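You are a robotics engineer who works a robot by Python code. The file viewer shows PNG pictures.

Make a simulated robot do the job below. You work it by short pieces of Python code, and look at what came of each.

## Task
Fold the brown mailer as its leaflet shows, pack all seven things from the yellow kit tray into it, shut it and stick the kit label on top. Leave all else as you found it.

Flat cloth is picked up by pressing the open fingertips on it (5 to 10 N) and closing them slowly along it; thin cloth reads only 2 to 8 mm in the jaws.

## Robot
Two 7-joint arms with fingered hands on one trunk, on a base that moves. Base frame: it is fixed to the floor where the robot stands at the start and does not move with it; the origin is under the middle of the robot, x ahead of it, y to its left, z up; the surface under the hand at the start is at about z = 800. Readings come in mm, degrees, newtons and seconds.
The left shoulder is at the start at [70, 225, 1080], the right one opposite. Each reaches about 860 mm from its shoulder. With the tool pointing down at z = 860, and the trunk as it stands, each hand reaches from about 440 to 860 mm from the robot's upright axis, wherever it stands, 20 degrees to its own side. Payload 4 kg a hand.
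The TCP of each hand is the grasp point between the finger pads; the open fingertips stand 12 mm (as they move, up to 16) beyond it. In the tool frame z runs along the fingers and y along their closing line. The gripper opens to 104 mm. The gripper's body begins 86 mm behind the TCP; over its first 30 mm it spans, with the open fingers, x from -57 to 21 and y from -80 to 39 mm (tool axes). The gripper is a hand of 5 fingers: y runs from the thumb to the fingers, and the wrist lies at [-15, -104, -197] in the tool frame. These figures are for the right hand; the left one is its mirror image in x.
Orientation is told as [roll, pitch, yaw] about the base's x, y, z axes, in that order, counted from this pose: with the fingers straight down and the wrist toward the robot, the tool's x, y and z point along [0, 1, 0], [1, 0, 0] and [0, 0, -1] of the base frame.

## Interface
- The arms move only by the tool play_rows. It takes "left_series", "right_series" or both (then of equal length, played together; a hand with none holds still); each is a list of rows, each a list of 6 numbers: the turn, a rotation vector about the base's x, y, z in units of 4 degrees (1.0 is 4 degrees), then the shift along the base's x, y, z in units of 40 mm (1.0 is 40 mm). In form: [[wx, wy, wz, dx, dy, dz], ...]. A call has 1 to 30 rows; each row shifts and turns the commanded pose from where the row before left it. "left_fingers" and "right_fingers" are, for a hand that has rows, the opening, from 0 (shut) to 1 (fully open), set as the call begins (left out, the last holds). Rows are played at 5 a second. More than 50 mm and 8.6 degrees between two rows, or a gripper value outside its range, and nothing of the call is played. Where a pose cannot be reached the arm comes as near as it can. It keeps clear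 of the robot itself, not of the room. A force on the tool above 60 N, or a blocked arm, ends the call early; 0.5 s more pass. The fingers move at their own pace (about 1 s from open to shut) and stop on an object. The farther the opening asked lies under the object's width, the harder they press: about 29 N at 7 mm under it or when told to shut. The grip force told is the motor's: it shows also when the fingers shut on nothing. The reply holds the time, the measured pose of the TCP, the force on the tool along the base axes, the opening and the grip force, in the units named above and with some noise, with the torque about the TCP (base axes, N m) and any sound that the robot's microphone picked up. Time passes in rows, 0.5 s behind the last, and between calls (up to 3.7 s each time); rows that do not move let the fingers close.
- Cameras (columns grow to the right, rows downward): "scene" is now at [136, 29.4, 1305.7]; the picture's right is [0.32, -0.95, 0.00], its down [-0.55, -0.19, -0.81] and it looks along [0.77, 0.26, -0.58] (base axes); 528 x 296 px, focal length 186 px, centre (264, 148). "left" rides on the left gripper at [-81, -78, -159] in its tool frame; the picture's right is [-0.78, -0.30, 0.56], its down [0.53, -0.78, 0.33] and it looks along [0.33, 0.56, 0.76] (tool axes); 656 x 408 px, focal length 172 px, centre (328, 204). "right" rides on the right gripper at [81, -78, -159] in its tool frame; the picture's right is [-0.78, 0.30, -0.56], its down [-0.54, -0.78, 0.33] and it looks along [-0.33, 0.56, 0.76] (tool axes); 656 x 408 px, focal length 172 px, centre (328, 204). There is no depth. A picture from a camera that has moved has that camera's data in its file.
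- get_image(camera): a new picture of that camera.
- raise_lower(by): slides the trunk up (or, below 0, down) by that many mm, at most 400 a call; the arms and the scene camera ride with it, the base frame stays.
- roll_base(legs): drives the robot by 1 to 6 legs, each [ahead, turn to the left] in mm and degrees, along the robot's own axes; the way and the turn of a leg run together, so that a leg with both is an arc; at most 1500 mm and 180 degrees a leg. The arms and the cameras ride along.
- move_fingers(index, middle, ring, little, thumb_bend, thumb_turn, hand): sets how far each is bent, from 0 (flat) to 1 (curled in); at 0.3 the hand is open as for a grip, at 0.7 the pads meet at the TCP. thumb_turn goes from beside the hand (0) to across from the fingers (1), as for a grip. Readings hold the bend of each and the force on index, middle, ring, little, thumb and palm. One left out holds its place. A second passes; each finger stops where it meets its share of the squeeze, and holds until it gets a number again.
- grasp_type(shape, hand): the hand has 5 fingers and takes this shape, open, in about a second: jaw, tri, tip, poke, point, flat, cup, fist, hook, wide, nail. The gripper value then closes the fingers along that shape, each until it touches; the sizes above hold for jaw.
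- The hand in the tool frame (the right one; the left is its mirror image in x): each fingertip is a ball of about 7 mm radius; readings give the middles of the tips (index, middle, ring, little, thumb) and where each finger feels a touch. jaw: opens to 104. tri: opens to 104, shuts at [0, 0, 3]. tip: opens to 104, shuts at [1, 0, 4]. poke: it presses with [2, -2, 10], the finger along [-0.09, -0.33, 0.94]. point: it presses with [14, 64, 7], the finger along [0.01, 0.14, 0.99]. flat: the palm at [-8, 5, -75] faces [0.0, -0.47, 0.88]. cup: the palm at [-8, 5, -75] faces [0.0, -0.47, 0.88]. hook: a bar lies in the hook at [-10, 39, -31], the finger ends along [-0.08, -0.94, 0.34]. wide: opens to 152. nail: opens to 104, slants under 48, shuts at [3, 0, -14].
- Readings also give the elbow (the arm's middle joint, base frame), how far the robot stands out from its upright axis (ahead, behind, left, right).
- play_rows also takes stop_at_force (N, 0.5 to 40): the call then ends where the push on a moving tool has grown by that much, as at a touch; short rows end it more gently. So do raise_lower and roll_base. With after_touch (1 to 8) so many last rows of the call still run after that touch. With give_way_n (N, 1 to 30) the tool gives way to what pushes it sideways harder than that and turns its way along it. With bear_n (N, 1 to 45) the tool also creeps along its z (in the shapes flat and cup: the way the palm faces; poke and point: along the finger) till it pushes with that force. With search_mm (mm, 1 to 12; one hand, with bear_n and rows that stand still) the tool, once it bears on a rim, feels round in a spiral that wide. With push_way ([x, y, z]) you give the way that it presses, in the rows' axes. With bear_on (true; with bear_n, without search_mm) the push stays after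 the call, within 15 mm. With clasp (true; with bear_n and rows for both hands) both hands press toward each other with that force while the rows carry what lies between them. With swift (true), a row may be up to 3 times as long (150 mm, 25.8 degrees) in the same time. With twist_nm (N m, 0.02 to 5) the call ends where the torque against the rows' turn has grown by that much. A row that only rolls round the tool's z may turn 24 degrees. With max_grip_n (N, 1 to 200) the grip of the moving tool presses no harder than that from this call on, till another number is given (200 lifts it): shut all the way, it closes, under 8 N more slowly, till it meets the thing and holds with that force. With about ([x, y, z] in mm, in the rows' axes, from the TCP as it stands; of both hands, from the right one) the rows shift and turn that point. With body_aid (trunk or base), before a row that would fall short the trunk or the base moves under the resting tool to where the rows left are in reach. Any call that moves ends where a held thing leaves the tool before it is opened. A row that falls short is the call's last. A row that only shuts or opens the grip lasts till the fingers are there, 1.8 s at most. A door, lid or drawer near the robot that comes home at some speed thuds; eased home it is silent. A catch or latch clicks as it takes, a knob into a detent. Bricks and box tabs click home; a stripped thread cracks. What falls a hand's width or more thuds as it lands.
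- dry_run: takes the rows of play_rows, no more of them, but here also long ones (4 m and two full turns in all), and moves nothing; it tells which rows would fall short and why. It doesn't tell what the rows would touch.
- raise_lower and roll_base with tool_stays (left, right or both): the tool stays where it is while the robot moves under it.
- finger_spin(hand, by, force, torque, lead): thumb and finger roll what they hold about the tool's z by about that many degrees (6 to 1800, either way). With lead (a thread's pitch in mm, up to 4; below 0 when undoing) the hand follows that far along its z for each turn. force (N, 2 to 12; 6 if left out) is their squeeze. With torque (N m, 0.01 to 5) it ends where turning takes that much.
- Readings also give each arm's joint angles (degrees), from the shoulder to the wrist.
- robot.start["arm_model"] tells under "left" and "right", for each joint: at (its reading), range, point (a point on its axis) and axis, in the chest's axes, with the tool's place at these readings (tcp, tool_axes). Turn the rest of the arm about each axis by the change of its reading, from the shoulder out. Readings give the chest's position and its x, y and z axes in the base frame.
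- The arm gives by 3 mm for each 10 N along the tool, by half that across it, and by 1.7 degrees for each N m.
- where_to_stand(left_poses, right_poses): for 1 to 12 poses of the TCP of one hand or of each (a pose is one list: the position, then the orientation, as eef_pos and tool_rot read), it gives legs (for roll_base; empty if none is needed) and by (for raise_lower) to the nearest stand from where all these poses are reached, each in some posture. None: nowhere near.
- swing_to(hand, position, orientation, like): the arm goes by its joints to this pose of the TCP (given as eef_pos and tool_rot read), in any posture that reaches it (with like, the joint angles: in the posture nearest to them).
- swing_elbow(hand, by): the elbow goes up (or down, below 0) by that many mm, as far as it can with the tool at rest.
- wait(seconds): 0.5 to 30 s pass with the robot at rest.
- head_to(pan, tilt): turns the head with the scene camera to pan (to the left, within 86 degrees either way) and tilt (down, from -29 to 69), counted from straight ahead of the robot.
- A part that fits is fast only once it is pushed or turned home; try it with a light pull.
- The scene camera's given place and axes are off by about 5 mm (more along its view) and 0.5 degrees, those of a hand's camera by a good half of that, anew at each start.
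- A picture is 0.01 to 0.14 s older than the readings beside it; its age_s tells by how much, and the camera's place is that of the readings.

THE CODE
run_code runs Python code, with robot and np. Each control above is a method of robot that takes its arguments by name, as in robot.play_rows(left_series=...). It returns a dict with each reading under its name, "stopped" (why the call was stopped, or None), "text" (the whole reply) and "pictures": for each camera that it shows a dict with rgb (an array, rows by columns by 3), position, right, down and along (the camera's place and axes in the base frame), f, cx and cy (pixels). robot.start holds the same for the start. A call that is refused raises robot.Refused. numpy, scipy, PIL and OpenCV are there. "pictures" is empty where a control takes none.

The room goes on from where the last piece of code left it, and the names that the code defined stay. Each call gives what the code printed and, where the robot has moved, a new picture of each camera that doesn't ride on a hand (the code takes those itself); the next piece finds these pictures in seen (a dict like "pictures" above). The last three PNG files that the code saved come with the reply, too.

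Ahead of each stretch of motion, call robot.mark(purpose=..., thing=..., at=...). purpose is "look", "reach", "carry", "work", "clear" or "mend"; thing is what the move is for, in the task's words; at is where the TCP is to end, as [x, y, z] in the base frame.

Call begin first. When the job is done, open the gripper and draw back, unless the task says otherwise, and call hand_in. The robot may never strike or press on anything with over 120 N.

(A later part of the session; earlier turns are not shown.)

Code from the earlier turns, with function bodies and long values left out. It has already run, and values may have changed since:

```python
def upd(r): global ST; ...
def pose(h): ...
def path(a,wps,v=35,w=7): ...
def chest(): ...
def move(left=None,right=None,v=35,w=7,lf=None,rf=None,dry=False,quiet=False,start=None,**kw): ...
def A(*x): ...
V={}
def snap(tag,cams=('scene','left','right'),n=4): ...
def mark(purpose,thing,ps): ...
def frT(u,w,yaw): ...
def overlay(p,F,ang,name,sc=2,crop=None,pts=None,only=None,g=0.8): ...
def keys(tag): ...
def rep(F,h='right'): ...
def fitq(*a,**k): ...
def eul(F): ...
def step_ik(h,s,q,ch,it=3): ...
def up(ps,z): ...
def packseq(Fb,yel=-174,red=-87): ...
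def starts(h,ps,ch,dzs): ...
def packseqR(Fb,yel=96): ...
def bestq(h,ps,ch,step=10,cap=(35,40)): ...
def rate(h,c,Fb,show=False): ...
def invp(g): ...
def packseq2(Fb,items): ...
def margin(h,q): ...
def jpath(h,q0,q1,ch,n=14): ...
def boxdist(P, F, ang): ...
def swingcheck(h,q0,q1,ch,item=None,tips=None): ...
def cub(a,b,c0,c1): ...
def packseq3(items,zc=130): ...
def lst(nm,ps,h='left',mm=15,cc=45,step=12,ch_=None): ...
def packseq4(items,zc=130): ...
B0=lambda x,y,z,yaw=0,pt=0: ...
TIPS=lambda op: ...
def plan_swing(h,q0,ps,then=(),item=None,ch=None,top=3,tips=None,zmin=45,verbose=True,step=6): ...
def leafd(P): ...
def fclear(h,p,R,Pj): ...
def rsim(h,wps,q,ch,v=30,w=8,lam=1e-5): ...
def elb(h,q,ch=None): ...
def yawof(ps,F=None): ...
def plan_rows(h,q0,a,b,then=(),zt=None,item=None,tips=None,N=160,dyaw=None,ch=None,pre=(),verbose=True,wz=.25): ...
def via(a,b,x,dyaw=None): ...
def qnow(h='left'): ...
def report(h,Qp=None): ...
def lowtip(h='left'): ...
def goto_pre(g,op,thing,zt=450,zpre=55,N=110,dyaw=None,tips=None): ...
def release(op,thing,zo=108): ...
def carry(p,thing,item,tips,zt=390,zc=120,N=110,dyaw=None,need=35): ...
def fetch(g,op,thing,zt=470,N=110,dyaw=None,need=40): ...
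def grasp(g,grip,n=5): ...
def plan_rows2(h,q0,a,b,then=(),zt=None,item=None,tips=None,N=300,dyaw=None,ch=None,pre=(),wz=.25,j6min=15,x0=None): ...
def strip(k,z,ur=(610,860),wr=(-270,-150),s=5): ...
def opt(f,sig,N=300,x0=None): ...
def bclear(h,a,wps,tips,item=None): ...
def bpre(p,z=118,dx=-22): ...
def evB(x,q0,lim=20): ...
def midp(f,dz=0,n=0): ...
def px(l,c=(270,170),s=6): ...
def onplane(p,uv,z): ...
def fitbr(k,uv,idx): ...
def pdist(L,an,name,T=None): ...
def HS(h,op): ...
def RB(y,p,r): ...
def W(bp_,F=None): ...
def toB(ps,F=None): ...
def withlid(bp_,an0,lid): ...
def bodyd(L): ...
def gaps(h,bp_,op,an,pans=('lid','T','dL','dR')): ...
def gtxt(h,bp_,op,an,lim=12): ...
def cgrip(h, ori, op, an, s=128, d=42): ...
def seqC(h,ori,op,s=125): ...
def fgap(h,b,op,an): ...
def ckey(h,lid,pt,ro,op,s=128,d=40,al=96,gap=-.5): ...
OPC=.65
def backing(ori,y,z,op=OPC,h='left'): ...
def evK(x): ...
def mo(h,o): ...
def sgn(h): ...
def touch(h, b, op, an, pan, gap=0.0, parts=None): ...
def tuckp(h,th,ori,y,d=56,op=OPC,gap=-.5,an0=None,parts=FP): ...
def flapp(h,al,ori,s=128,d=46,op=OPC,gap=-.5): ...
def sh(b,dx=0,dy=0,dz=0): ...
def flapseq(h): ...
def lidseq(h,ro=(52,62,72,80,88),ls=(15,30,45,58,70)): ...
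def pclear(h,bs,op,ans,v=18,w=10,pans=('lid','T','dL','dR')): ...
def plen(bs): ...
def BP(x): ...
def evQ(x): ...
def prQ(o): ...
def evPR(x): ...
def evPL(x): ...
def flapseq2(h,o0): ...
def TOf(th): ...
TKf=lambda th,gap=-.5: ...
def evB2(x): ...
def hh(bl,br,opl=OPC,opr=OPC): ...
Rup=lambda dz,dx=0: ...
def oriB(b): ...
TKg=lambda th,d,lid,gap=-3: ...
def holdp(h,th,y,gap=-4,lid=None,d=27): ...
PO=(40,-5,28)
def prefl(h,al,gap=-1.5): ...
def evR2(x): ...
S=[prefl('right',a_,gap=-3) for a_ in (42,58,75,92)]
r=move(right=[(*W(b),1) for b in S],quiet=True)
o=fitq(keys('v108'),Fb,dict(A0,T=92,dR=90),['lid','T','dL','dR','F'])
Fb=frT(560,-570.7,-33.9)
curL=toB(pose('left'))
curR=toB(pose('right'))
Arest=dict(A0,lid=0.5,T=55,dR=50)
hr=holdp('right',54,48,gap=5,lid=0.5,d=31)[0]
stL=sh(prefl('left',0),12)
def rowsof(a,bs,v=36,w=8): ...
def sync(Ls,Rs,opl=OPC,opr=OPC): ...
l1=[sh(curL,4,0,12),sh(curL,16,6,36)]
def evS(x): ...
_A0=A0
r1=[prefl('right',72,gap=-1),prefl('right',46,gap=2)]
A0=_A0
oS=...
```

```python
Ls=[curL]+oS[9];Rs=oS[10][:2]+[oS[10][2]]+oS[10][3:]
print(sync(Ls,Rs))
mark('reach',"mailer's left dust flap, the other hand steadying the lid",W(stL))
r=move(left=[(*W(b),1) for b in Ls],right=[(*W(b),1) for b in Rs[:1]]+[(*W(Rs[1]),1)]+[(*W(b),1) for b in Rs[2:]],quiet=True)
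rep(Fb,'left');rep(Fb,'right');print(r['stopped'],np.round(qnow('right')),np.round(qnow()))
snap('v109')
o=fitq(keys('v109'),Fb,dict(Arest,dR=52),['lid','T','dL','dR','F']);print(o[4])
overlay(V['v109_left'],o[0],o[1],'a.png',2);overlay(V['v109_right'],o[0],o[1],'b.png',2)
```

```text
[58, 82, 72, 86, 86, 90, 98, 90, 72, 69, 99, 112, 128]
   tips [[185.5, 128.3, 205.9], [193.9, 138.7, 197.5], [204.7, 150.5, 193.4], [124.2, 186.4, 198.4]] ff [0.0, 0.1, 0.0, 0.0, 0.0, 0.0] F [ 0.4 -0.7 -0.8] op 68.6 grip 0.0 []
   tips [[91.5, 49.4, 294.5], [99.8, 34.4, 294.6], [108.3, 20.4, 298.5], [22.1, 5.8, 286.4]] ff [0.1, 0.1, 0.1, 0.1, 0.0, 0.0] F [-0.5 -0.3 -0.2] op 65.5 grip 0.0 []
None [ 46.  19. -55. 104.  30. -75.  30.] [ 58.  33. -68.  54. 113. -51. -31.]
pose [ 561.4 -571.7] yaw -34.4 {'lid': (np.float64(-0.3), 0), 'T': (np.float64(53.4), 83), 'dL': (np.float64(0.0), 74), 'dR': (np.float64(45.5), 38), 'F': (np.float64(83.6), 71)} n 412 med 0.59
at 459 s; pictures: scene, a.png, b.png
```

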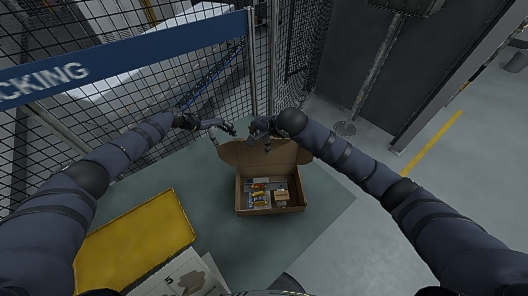

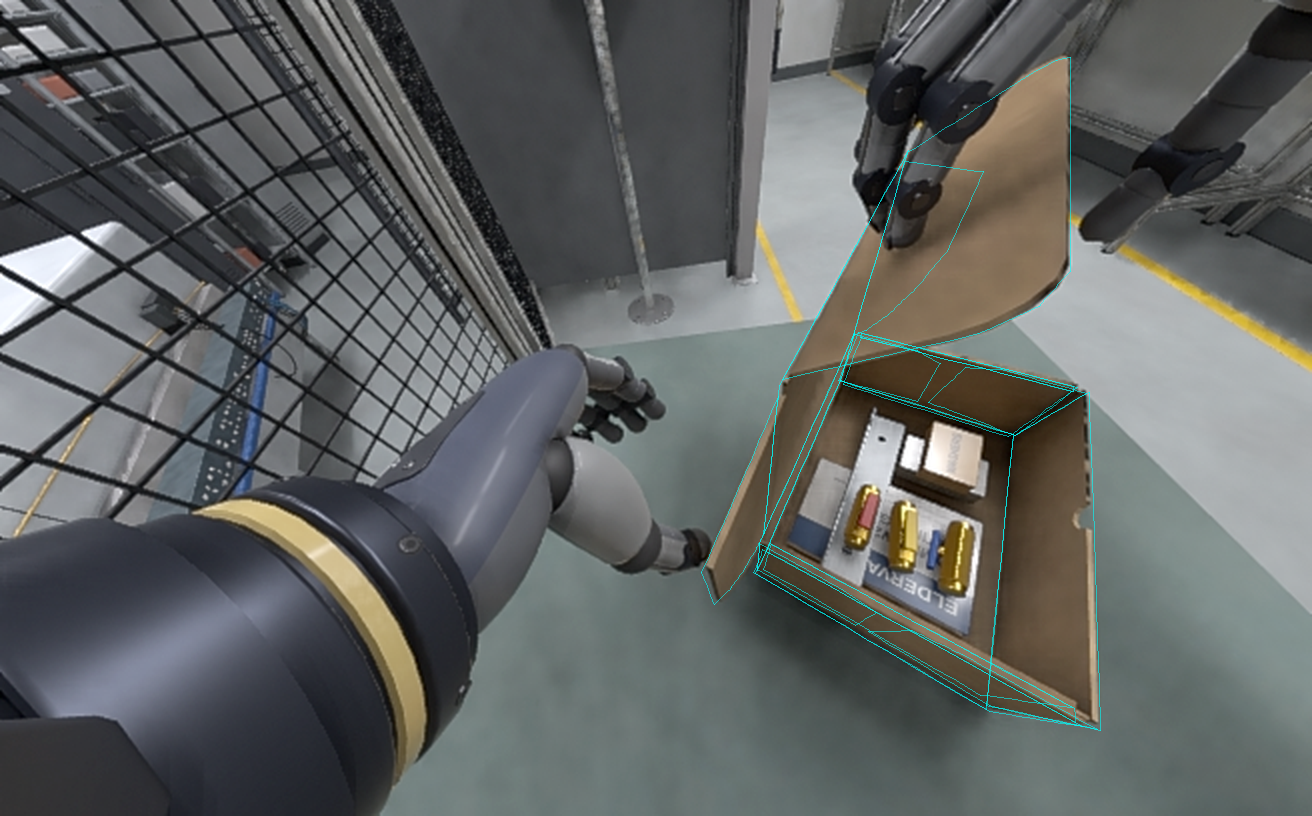

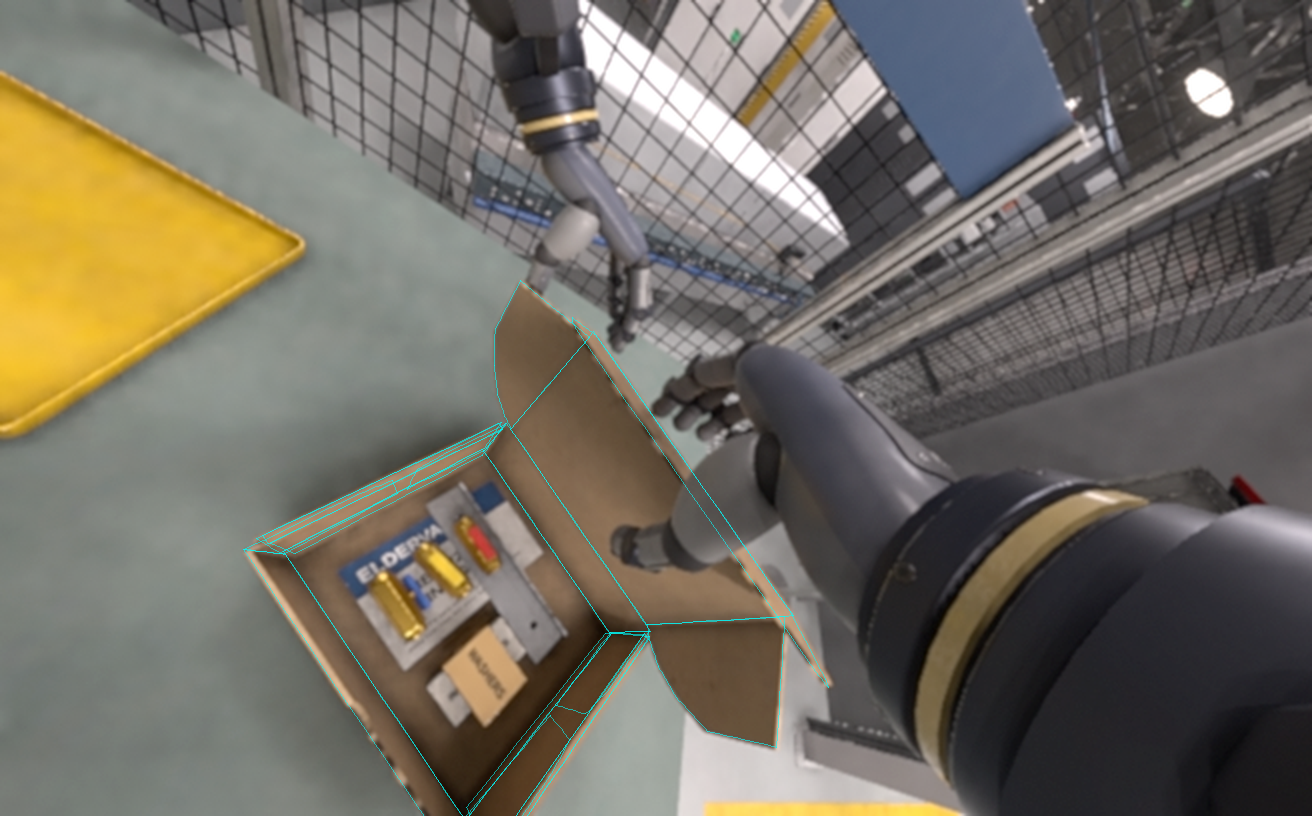

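```python
Fb=frT(560.8,-571.2,-34.2);A0=dict(A0,lid=4.0)
curL=toB(pose('left'));curR=toB(pose('right'))
Hs=[holdp('right',56,48,gap=-.5,lid=0,d=31)[0],holdp('right',72,48,gap=-2,lid=1,d=31)[0],holdp('right',85,48,gap=-3.5,lid=2,d=30)[0],holdp('right',94,48,gap=-4.5,lid=2.5,d=30)[0]]
CK0=ckey('left',4.0,2,36,OPC,s=126,d=46,al=96,gap=0);print(CK0[1:],np.round(CK0[0][0]),oriB(CK0[0]))
CO2=A(CK0[1],2,36)
def fl2(h,al,gap=-2.5):
    f=min(al/75,1);return flapp(h,al,A(*PO)*(1-f)+CO2*f,s=120+6*f,d=58-12*al/93,gap=gap)[0]
S=[fl2('left',a_) for a_ in (0,14,30,46,62,78,93)]
for b,a_ in zip(S,(0,14,30,46,62,78,93)): print(a_,np.round(b[0]),gtxt('left',b,OPC,dict(A0,T=92,dL=a_),8),hh(b,Hs[-1]))
mark('work',"mailer's left dust flap: fold it forward",W(S[-1]))
r=move(right=[(*W(b),1) for b in Hs],left=[(*W(curL),2),(*W(sh(S[0],6)),1),(*W(sh(S[0],3)),1),(*W(S[1]),1),(*W(S[2]),1)],quiet=True)
rep(Fb,'left');rep(Fb,'right');print(r['stopped'])
if not r['stopped'] and ST['right_contact_force'][2]>8 and ST['left_finger forces'][4]>1.5:
    r=move(left=[(*W(b),1) for b in S[3:]],quiet=True);rep(Fb,'left');rep(Fb,'right');print(r['stopped'])
snap('v110')
o=fitq(keys('v110'),Fb,dict(A0,T=92,dR=45,dL=92),['lid','T','dL','dR','F']);print(o[4])
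overlay(V['v110_left'],o[0],o[1],'a.png',2);overlay(V['v110_right'],o[0],o[1],'b.png',2)
```

```text
(44.94226542708148, (np.float64(2.7533531010703882e-14), np.str_('idx'), array([124.98,  67.7 ]))) [ 81. 101. 211.] [-45.   2. -36.]
0 [136. 159. 211.] th/dL:-2 (118, np.str_('idx'), np.str_('idx'))
14 [122. 157. 211.] th/dL:-2 (107, np.str_('idx'), np.str_('idx'))
30 [107. 150. 211.] th/dL:-2 (93, np.str_('idx'), np.str_('idx'))
46 [ 95. 140. 211.] th/dL:-3 (79, np.str_('idx'), np.str_('idx'))
62 [ 87. 128. 211.] th/dL:-2 idx/lid:6 (66, np.str_('idx'), np.str_('idx'))
78 [ 82. 115. 211.] th/dL:-2 idx/lid:1 (56, np.str_('idx'), np.str_('idx'))
93 [ 81. 102. 211.] th/dL:-2 idx/lid:0 (49, np.str_('idx'), np.str_('idx'))
   tips [[133.1, 117.4, 211.8], [141.3, 127.5, 202.7], [152.1, 138.9, 197.8], [75.8, 177.3, 204.0]] ff [0.0, 0.0, 0.1, 0.0, 3.0, 0.1] F [ 3.4  1.4 -1.1] op 67.3 grip 0.0 []
   tips [[70.3, 49.8, 273.2], [76.2, 35.5, 274.0], [86.9, 20.9, 277.5], [1.1, 6.3, 262.9]] ff [5.2, 7.3, 0.0, 0.0, 0.0, 0.0] F [-1.4  0.2 12.6] op 64.7 grip 0.0 []
None
   tips [[105.9, 69.1, 212.0], [113.6, 78.6, 201.9], [124.4, 89.4, 195.6], [46.1, 132.0, 213.4]] ff [0.0, 0.1, 0.0, 0.0, 2.6, 0.1] F [ 0.6  2.5 -1.6] op 72.1 grip 0.1 []
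   tips [[73.1, 49.7, 274.3], [81.2, 34.8, 275.4], [88.3, 19.6, 279.0], [2.4, 5.4, 264.2]] ff [0.9, 11.3, 0.0, 0.0, 0.0, 0.1] F [-0.9 -2.9 13. ] op 67.0 grip 0.1 []
None
pose [ 560.5 -571.4] yaw -34.0 {'lid': (np.float64(6.1), 0), 'T': (np.float64(80.6), 76), 'dL': (np.float64(91.1), 66), 'dR': (np.float64(43.8), 27), 'F': (np.float64(83.5), 89)} n 378 med 0.53
at 462 s; pictures: scene, a.png, b.png
```

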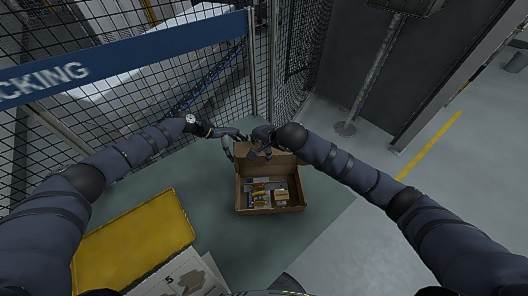

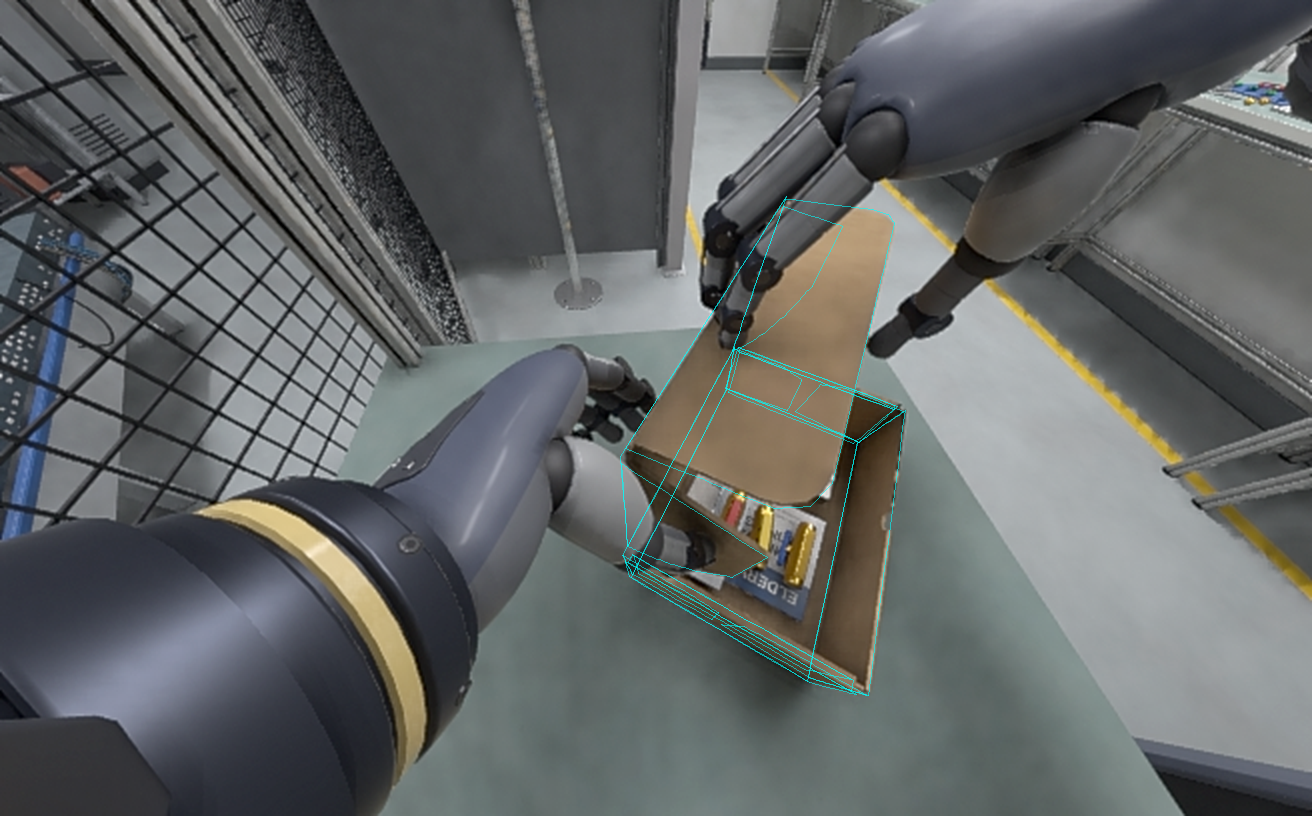

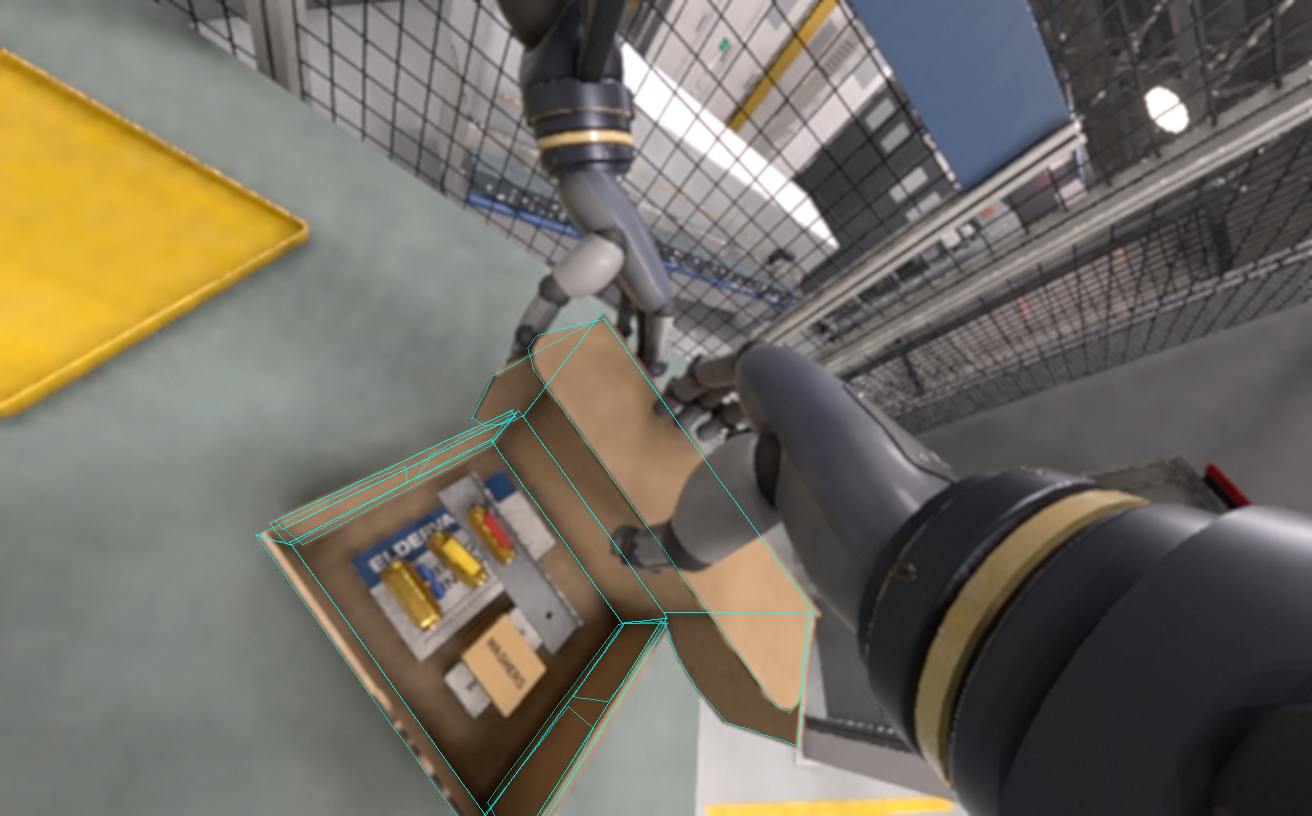

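```python
Fb=frT(560.6,-571.3,-34.1);A0=dict(A0,lid=4.0)
curL=toB(pose('left'));curR=toB(pose('right'))
print(gtxt('left',curL,OPC,dict(A0,T=52,dL=91),14))
Arest=dict(A0,lid=3,T=53,dR=45,dL=84)
def fl3(h,al,gap=-2.5): return flapp(h,al,CO2,s=126,d=46+6*(93-al)/48,gap=gap)[0]
stR=fl3('right',44,gap=7)
r1=[sh(curR,3,0,10),sh(curR,14,-8,32)]
def evT(x):
    u1,u2=BP(x[0:6]),BP(x[6:12]);s=[r1[-1],u1,u2,stR]
    c=pclear('right',s,OPC,[Arest,dict(Arest,T=49,lid=1)],v=15)
    M,_,J,Q=rsim('right',[W(p) for p in [curR]+s+[fl3('right',93)]],qnow('right'),chest(),v=45,w=12)
    return 3*min(c,6.5)+min(M,22)+.6*min(J,22)-2.5*plen(s),x,c,M,J,s
oT=opt(evT,np.tile(A(12,12,10,7,7,7),2),N=250,x0=(58,-81,318,32,0,16, 100,-152,280,44,1,28));print(np.round(oT[1]),np.round(oT[2:5]))
Rs=r1+rowsof(oT[5][0],oT[5][1:])+[fl3('right',58),fl3('right',76),fl3('right',94,gap=-3)]
eL=fl3('left',83,gap=-2)
Ls=[eL]*(len(Rs)-2)+[fl3('left',86),fl3('left',94,gap=-3)]
for b in Rs: print(np.round(b[0]),gtxt('right',b,OPC,Arest,7))
print(sync(Ls,Rs))
mark('work',"mailer's two dust flaps: hold them square to the lid",W(Rs[-1]))
r=move(left=[(*W(b),1) for b in Ls],right=[(*W(b),1) for b in Rs],quiet=True)
rep(Fb,'left');rep(Fb,'right');print(r['stopped'],np.round(qnow('right')),np.round(qnow()))
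snap('v111')
o=fitq(keys('v111'),Fb,dict(A0,T=53,dR=93,dL=93),['lid','T','dL','dR','F']);print(o[4])
overlay(V['v111_left'],o[0],o[1],'a.png',2);overlay(V['v111_right'],o[0],o[1],'b.png',2)
```

```text
th/dL:-3 idx/lid:-1 mid/lid:8
[  58.  -87.  322.   42.   -4.   12.   96. -155.  261.   46.   -7.   31.] [ 3. 28. 67.]
[ 42.  25. 283.] idx/T:-6 mid/T:-2 ring/T:7
[ 53.  17. 305.] 
[ 55. -18. 311.] 
[ 56. -52. 316.] th/T:6
[ 58. -87. 322.] 
[  71. -110.  302.] 
[  84. -132.  282.] 
[  96. -155.  261.] 
[  99. -151.  236.] 
[ 103. -147.  211.] th/dR:6
[  88. -130.  211.] th/dR:-7 idx/lid:5
[  82. -116.  211.] th/dR:-8 idx/lid:-1 thP/dR:-0
[  81. -101.  211.] thP/dR:-4 idx/lid:-2 th/dR:-2
[59, 69, 94, 121, 150, 159, 173, 190, 183, 178, 160, 143, 121]
   tips [[109.9, 66.2, 209.0], [117.4, 75.7, 198.8], [128.1, 86.5, 192.4], [52.0, 130.5, 210.0]] ff [0.0, 0.1, 0.0, 0.0, 2.4, 0.2] F [-0.3  3.2  0.2] op 66.9 grip 0.2 []
   tips [[105.1, -68.2, 201.2], [115.1, -77.3, 192.5], [126.4, -87.9, 185.0], [51.1, -133.5, 202.3]] ff [0.1, 0.1, 0.1, 0.0, 2.4, 0.1] F [ 1.6 -2.6  0.1] op 70.6 grip 3.8 []
None [ 49.  22. -42.  52.  90. -77. -28.] [ 57.  34. -72.  67. 112. -52. -17.]
pose [ 557.5 -571.8] yaw -33.8 {'lid': (np.float64(2.9), 0), 'T': (np.float64(54.2), 114), 'dL': (np.float64(89.8), 39), 'dR': (np.float64(95.7), 31), 'F': (np.float64(85.8), 93)} n 366 med 0.71
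at 466 s; pictures: scene, a.png, b.png
```

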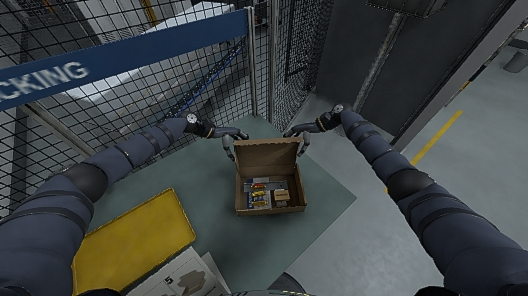

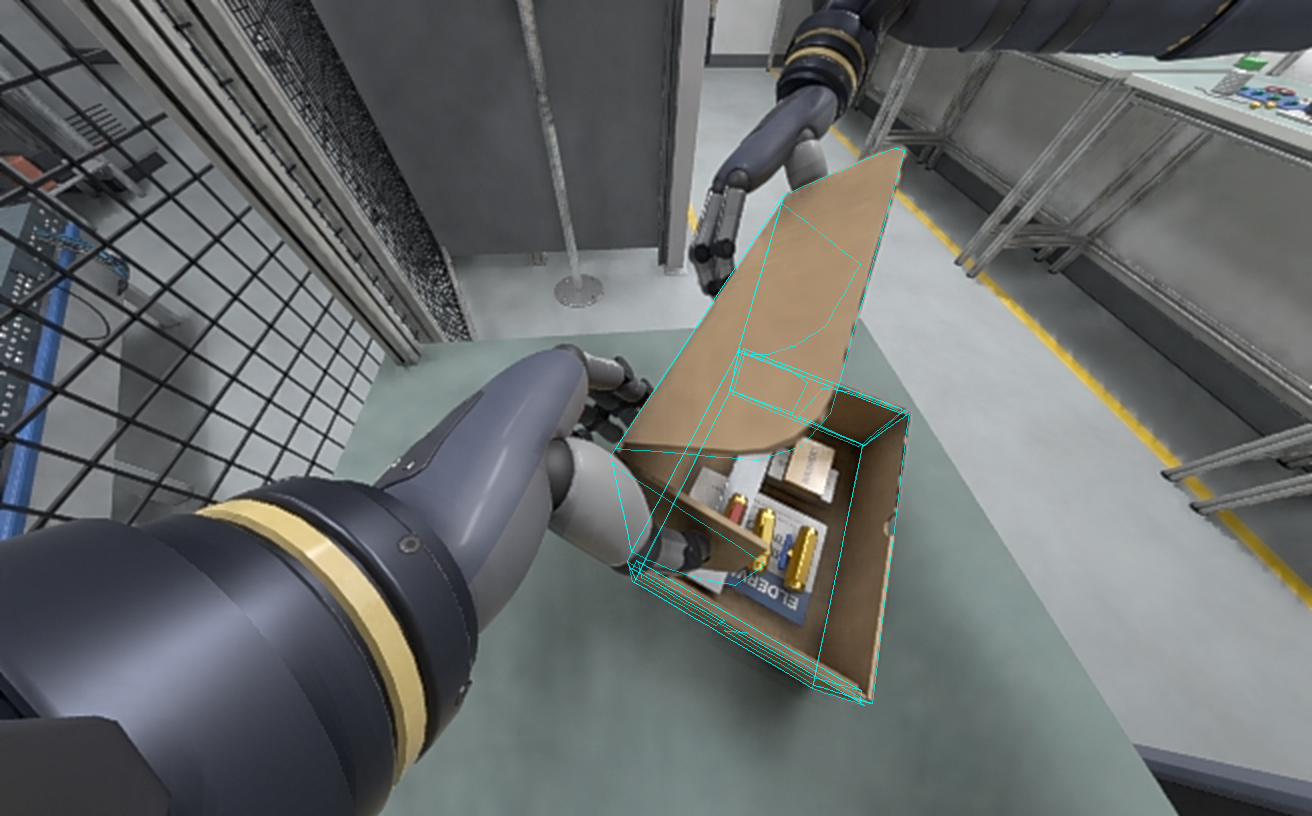

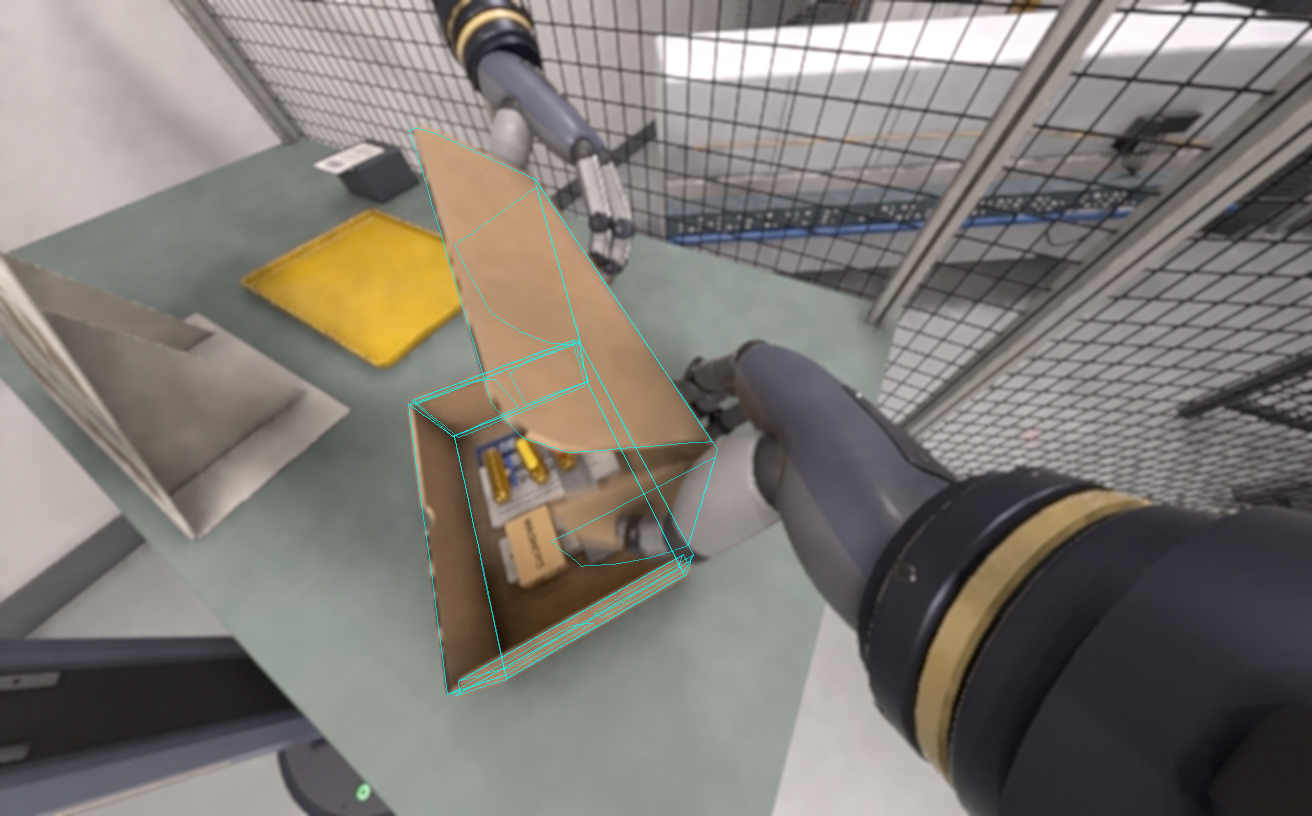

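```python
snap('v112')
o=fitq(keys('v112'),Fb,dict(A0,T=53,dR=93,dL=93),['lid','T','dL','dR','F']);print(o[4])
for k in ('left','right','scene'): print(k,fitq(['v112_'+k],Fb,dict(A0,T=53,dR=93,dL=93),['lid','T','dL','dR'])[4])
def camtcp(k,h):
    p=V[k]['raw'];s=1 if h=='right' else -1
    Rc=np.array([p['right'],p['down'],p['along']]).T;Rt=np.array([[-0.78,0.30*s,-0.56*s],[-0.54*s,-0.78,0.33],[-0.33*s,0.56,0.76]]).T
    U,_,Vt=np.linalg.svd(Rc@np.linalg.inv(Rt));R=U@Vt;return (A(*p['position'])-R@A(81*s,-78,-159),R)
for h in ('left','right'):
    print(h,np.round(toB(pose(h))[0],1),oriB(toB(pose(h))),'cam111',np.round(toB(camtcp('v111_'+h,h))[0],1),'cam112',np.round(toB(camtcp('v112_'+h,h))[0],1),'cam110',np.round(toB(camtcp('v110_'+h,h))[0],1),np.round(toB((A(*V['v110_'+h]['st'][h+'_eef_pos']),np.eye(3)))[0],1))
print(ST['text'])
overlay(V['v112_left'],o[0],o[1],'a.png',4,(270,160,480,370));overlay(V['v112_right'],o[0],o[1],'b.png',4,(190,160,400,370))
```

```text
pose [ 558.8 -572.5] yaw -34.6 {'lid': (np.float64(4.0), 0), 'T': (np.float64(53.2), 114), 'dL': (np.float64(92.2), 44), 'dR': (np.float64(102.6), 26), 'F': (np.float64(84.8), 88)} n 367 med 0.68
left pose [ 558.7 -573.5] yaw -34.9 {'lid': (np.float64(4.7), 0), 'T': (np.float64(50.2), 43), 'dL': (np.float64(93.2), 23), 'dR': (np.float64(93.0), 0)} n 116 med 0.24
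right pose [ 557. -574.] yaw -34.1 {'lid': (np.float64(3.9), 0), 'T': (np.float64(52.0), 36), 'dL': (np.float64(93.0), 0), 'dR': (np.float64(96.1), 13)} n 94 med 0.45
scene pose [ 557.2 -569.2] yaw -34.4 {'lid': (np.float64(3.2), 0), 'T': (np.float64(54.3), 44), 'dL': (np.float64(93.1), 25), 'dR': (np.float64(113.1), 30)} n 187 med 0.53
left [ 83.7 100.2 210. ] [-45.   2. -36.] cam111 [ 83.9  99.6 209.3] cam112 [ 84.1 101.1 210. ] cam110 [ 79.6 104.2 211.9] [ 80.3 103.3 212.8]
right [  81.7 -101.8  203.6] [46.  3. 36.] cam111 [  81.7 -102.   204.2] cam112 [  81.9 -101.8  204.2] cam110 [ 38.2  25.  273.1] [ 38.7  25.  272.9]
time: 465.1
left_eef_pos: [838.7, -232.0, 1010.0]
left_tool_rot: [-36.5, 2.1, -56.4]
left_contact_force: [0.4, 3.2, 0.2]
left_torque: [0.03, 0.04, -0.07]
left_opening: 66.9
left_grasp_force: 0.2
left_shape: wide
left_bend: [0.44, 0.43, 0.44, 0.44, 0.45, 0.99]
left_finger forces: [0.0, 0.1, 0.0, 0.0, 2.4, 0.2]
left_fingertips: [[-4.9, 42.5, 2.9], [10.9, 41.5, 4.0], [26.9, 41.7, 0.1], [42.0, 43.0, -11.2], [0.3, -43.8, 1.8]]
left_touch: [-, -, -, -, [-3.6, -39.1, 4.7]]
left_joint angles: [57.1, 34.3, -72.4, 67.2, 111.8, -52.0, -17.4]
left_elbow: [670.2, 126.9, 1236.3]
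right_eef_pos: [796.1, -429.4, 1003.6]
right_tool_rot: [36.2, 3.4, 34.6]
right_contact_force: [1.0, -2.9, 0.1]
right_torque: [0.01, 0.03, 0.12]
right_opening: 70.6
right_grasp_force: 3.8
right_shape: jaw
right_bend: [0.44, 0.44, 0.44, 0.45, 0.42, 1.0]
right_finger forces: [0.1, 0.1, 0.1, 0.0, 2.4, 0.1]
right_fingertips: [[5.1, 40.5, 3.7], [-10.9, 41.4, 2.7], [-27.8, 42.0, -0.3], [-41.8, 40.6, -11.7], [-2.2, -43.9, 3.2]]
right_touch: [-, -, -, -, [1.0, -39.2, 4.7]]
right_joint angles: [49.2, 21.6, -41.9, 52.1, 90.0, -76.6, -28.4]
right_elbow: [483.2, -575.5, 1192.6]
left joints allow a turn about the tool's z of: [40.0, -140.0]
right joints allow a turn about the tool's z of: [130.0, -20.0]
trunk travel left (down, up): [-880.0, 60.0]
robot x, y, heading: [265.5, -169.4, -15.3]
stands out: [673.0, 270.0, 471.0, 410.0]
chest position: [266.5, -169.9, 1384.7]
chest axes: [[0.9639, -0.2662, -0.0004], [0.2662, 0.9639, -0.0003], [0.0004, 0.0002, 1.0]]
head pan, tilt: [0.0, 51.9]
at 466 s; pictures: a.png, b.png
```

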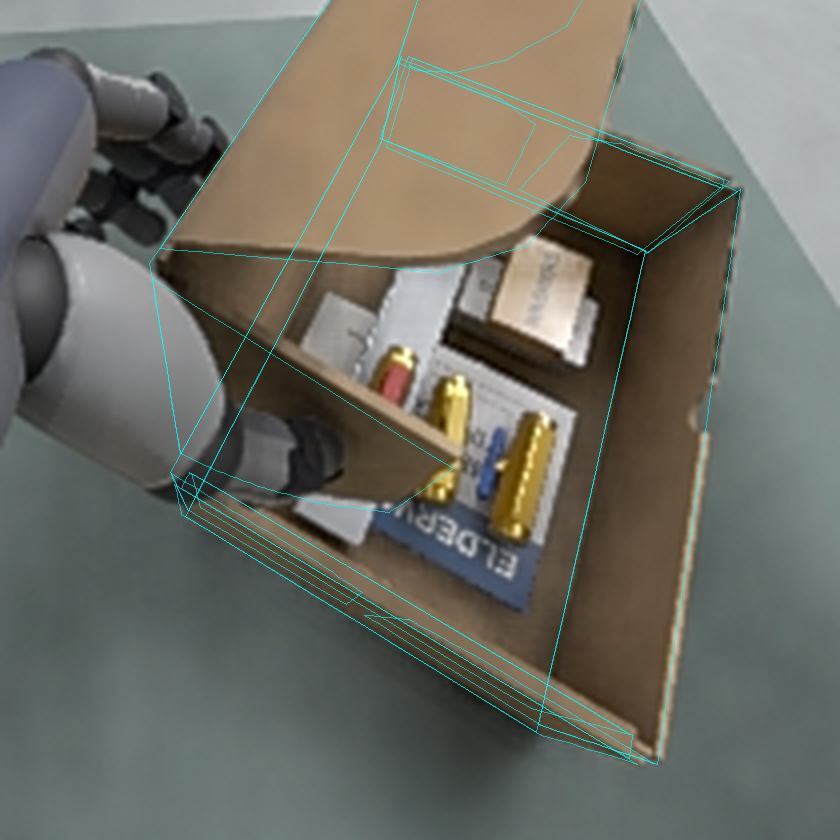

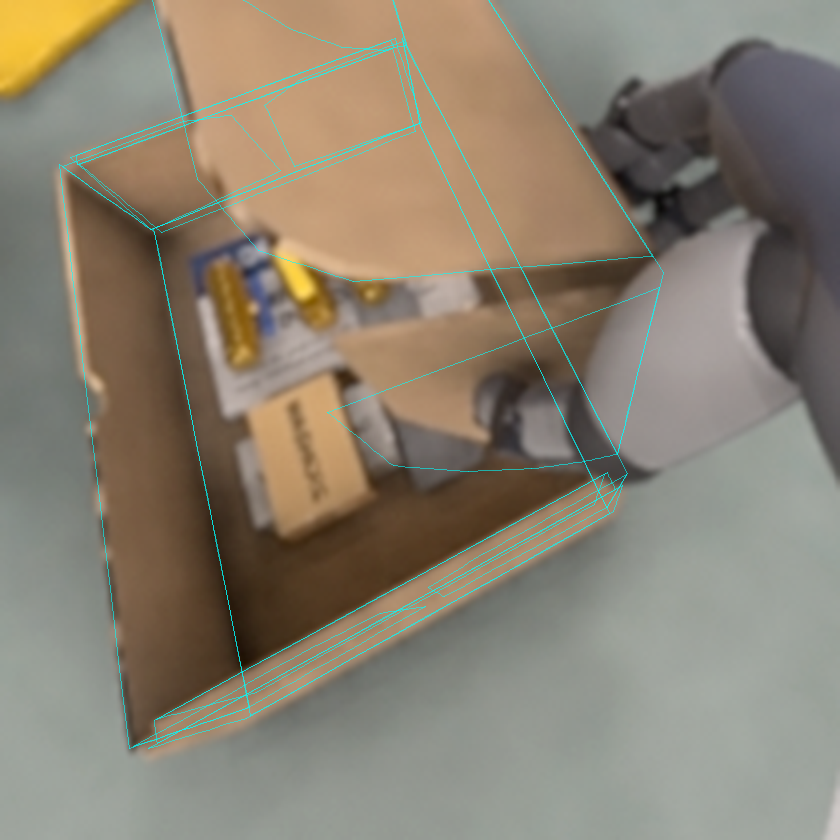

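```python
r=upd(robot.wait(seconds=0.5));print(ST['text'])
rep(Fb,'left');rep(Fb,'right')
snap('v113')
o=fitq(keys('v113'),Fb,dict(A0,T=53,dR=113,dL=93),['lid','T','dL','dR','F']);print(o[4])
overlay(V['v113_right'],o[0],o[1],'b.png',4,(190,160,400,370));overlay(V['v113_scene'],o[0],o[1],'a.png',6,(200,100,360,230))
```

```text
time: 466.4
left_eef_pos: [838.7, -232.4, 1010.0]
left_tool_rot: [-36.5, 2.2, -56.4]
left_contact_force: [-0.7, 1.5, -0.9]
left_mean force: [-0.56, 2.51, -0.23]
left_torque: [0.04, -0.02, -0.08]
left_opening: 67.1
left_grasp_force: 0.0
left_shape: wide
left_bend: [0.44, 0.43, 0.44, 0.44, 0.45, 0.99]
left_finger forces: [0.0, 0.0, 0.1, 0.0, 2.2, 0.0]
left_fingertips: [[-4.9, 42.5, 2.9], [10.9, 41.5, 4.0], [26.9, 41.7, 0.1], [42.0, 43.0, -11.2], [-1.0, -41.8, 2.5]]
left_touch: [-, -, -, -, [-4.0, -36.2, 4.5]]
left_joint angles: [57.1, 34.3, -72.4, 67.3, 111.8, -51.9, -17.4]
left_elbow: [670.2, 126.9, 1236.3]
right_eef_pos: [796.5, -428.8, 1004.1]
right_tool_rot: [36.3, 3.3, 34.3]
right_contact_force: [1.5, -1.4, -0.2]
right_mean force: [1.78, -1.03, 0.09]
right_torque: [-0.04, 0.04, -0.08]
right_opening: 53.3
right_grasp_force: 1.4
right_shape: jaw
right_bend: [0.48, 0.51, 0.54, 0.55, 0.5, 1.0]
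right_finger forces: [3.1, 0.0, 0.1, 0.0, 2.1, 0.0]
right_fingertips: [[5.7, 35.5, 4.8], [-10.6, 32.5, 4.4], [-27.6, 28.1, 0.4], [-42.1, 29.9, -12.1], [-1.7, -35.4, 2.6]]
right_touch: [[9.3, 31.7, 6.8], -, -, -, [0.4, -30.1, 4.1]]
right_joint angles: [49.0, 21.6, -41.8, 52.3, 90.0, -76.4, -28.1]
right_elbow: [478.9, -574.6, 1190.7]
trunk travel left (down, up): [-880.0, 60.0]
robot x, y, heading: [265.5, -169.4, -15.3]
stands out: [673.0, 270.0, 471.0, 410.0]
chest position: [266.5, -170.1, 1384.7]
chest axes: [[0.964, -0.2661, -0.0004], [0.2661, 0.964, -0.0002], [0.0005, 0.0, 1.0]]
head pan, tilt: [0.0, 51.9]
   tips [[110.0, 65.8, 209.0], [117.5, 75.3, 198.7], [128.1, 86.1, 192.3], [52.5, 127.6, 210.2]] ff [0.0, 0.0, 0.1, 0.0, 2.2, 0.0] F [-1.   1.3 -0.9] op 67.1 grip 0.0 []
   tips [[101.3, -70.5, 201.6], [108.4, -82.3, 192.4], [116.6, -97.0, 185.8], [57.1, -126.5, 203.0]] ff [3.1, 0.0, 0.1, 0.0, 2.1, 0.0] F [ 1.8 -1.1 -0.2] op 53.3 grip 1.4 []
pose [ 556.5 -571.7] yaw -34.6 {'lid': (np.float64(3.2), 0), 'T': (np.float64(54.1), 109), 'dL': (np.float64(94.0), 46), 'dR': (np.float64(108.3), 29), 'F': (np.float64(85.3), 91)} n 379 med 0.72
at 467 s; pictures: scene, b.png, a.png
```

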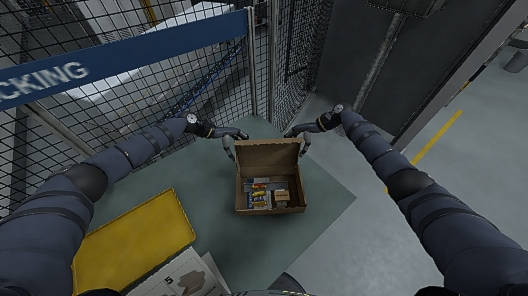

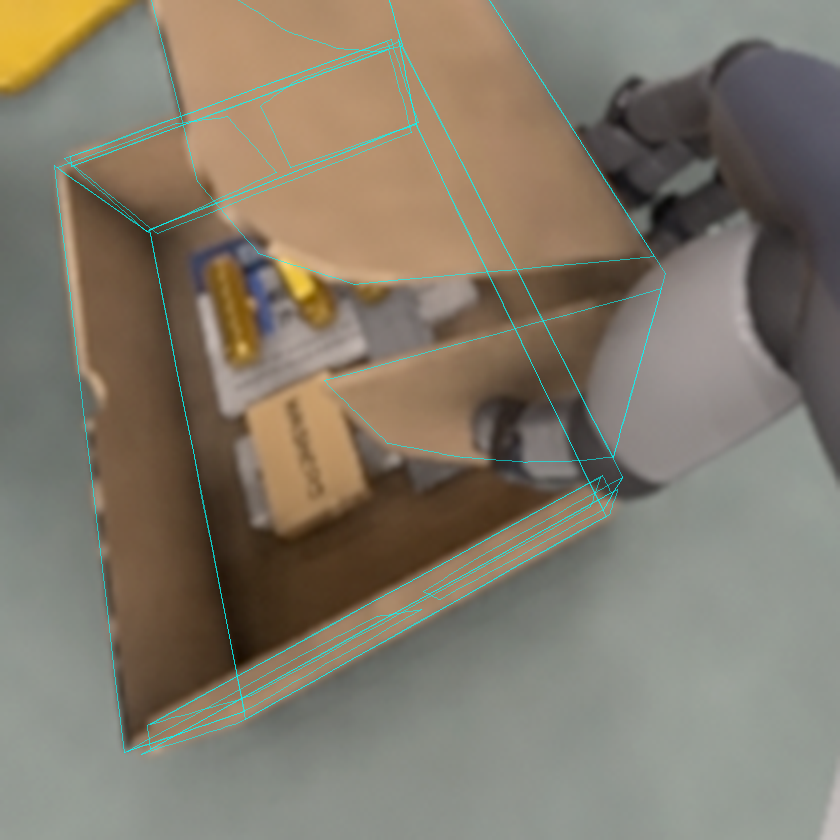

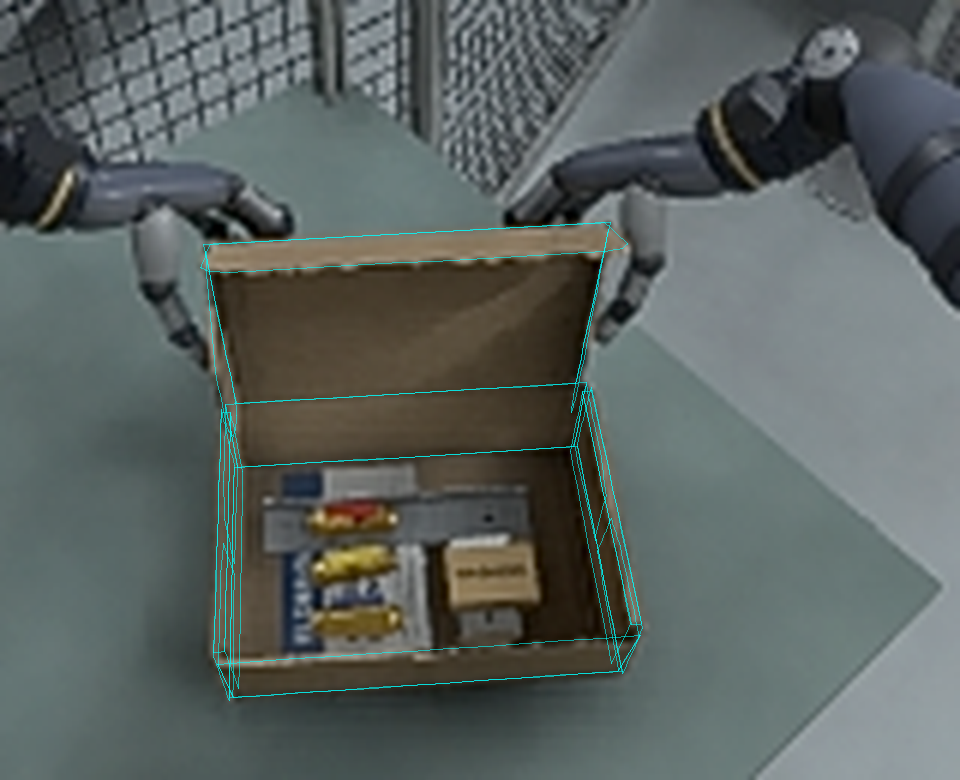

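```python
for h in ('right','left'):
    r=upd(robot.move_fingers(hand=h,index=.44,middle=.44,ring=.44,little=.44,thumb_bend=.45,thumb_turn=1.0));rep(Fb,h);print(ST[h+'_fingertips'],ST[h+'_bend'])
snap('v114')
o=fitq(keys('v114'),Fb,dict(A0,T=53,dR=97,dL=93),['lid','T','dL','dR','F']);print(o[4])
for k in ('left','right','scene'): print(k,fitq(['v114_'+k],o[0],o[1],['lid','T','dL','dR'])[4])
overlay(V['v114_right'],o[0],o[1],'b.png',4,(190,160,400,370));overlay(V['v114_left'],o[0],o[1],'a.png',4,(270,160,480,370))
```

```text
tips [[104.1, -66.6, 200.7], [113.2, -77.2, 191.8], [124.9, -87.9, 184.2], [46.0, -136.5, 204.4]] ff [0.1, 0.0, 0.0, 0.1, 1.1, 0.0] F [-0.7  0.1  0.3] op 76.7 grip 0.6 []
[[6.0, 41.1, 4.5], [-10.5, 40.2, 3.4], [-27.8, 41.1, 0.1], [-41.6, 42.7, -11.5], [-0.1, -49.6, 1.8]] [0.44, 0.44, 0.44, 0.44, 0.39, 0.99]
   tips [[109.4, 67.1, 208.2], [117.9, 76.5, 198.7], [128.3, 87.0, 193.3], [52.8, 127.7, 208.6]] ff [0.0, 0.0, 0.1, 0.0, 1.7, 0.0] F [0.  1.7 0.4] op 67.4 grip 1.0 []
[[-4.6, 41.1, 3.9], [11.2, 40.9, 4.0], [26.3, 41.0, -0.4], [41.4, 43.9, -13.4], [-0.6, -41.7, 4.2]] [0.44, 0.44, 0.44, 0.44, 0.4, 0.99]
pose [ 556.  -571.7] yaw -34.6 {'lid': (np.float64(2.7), 0), 'T': (np.float64(53.5), 107), 'dL': (np.float64(91.7), 49), 'dR': (np.float64(93.4), 33), 'F': (np.float64(85.6), 87)} n 374 med 0.56
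left pose [ 556.2 -573.2] yaw -35.3 {'lid': (np.float64(3.6), 0), 'T': (np.float64(50.7), 44), 'dL': (np.float64(89.7), 23), 'dR': (np.float64(93.4), 0)} n 115 med 0.27
right pose [ 556.4 -572.6] yaw -34.7 {'lid': (np.float64(2.9), 0), 'T': (np.float64(53.2), 35), 'dL': (np.float64(91.7), 0), 'dR': (np.float64(90.5), 17)} n 97 med 0.28
scene pose [ 555.2 -568.4] yaw -34.8 {'lid': (np.float64(2.3), 0), 'T': (np.float64(53.7), 42), 'dL': (np.float64(93.5), 21), 'dR': (np.float64(92.9), 24)} n 177 med 0.55
at 470 s; pictures: scene, b.png, a.png
```

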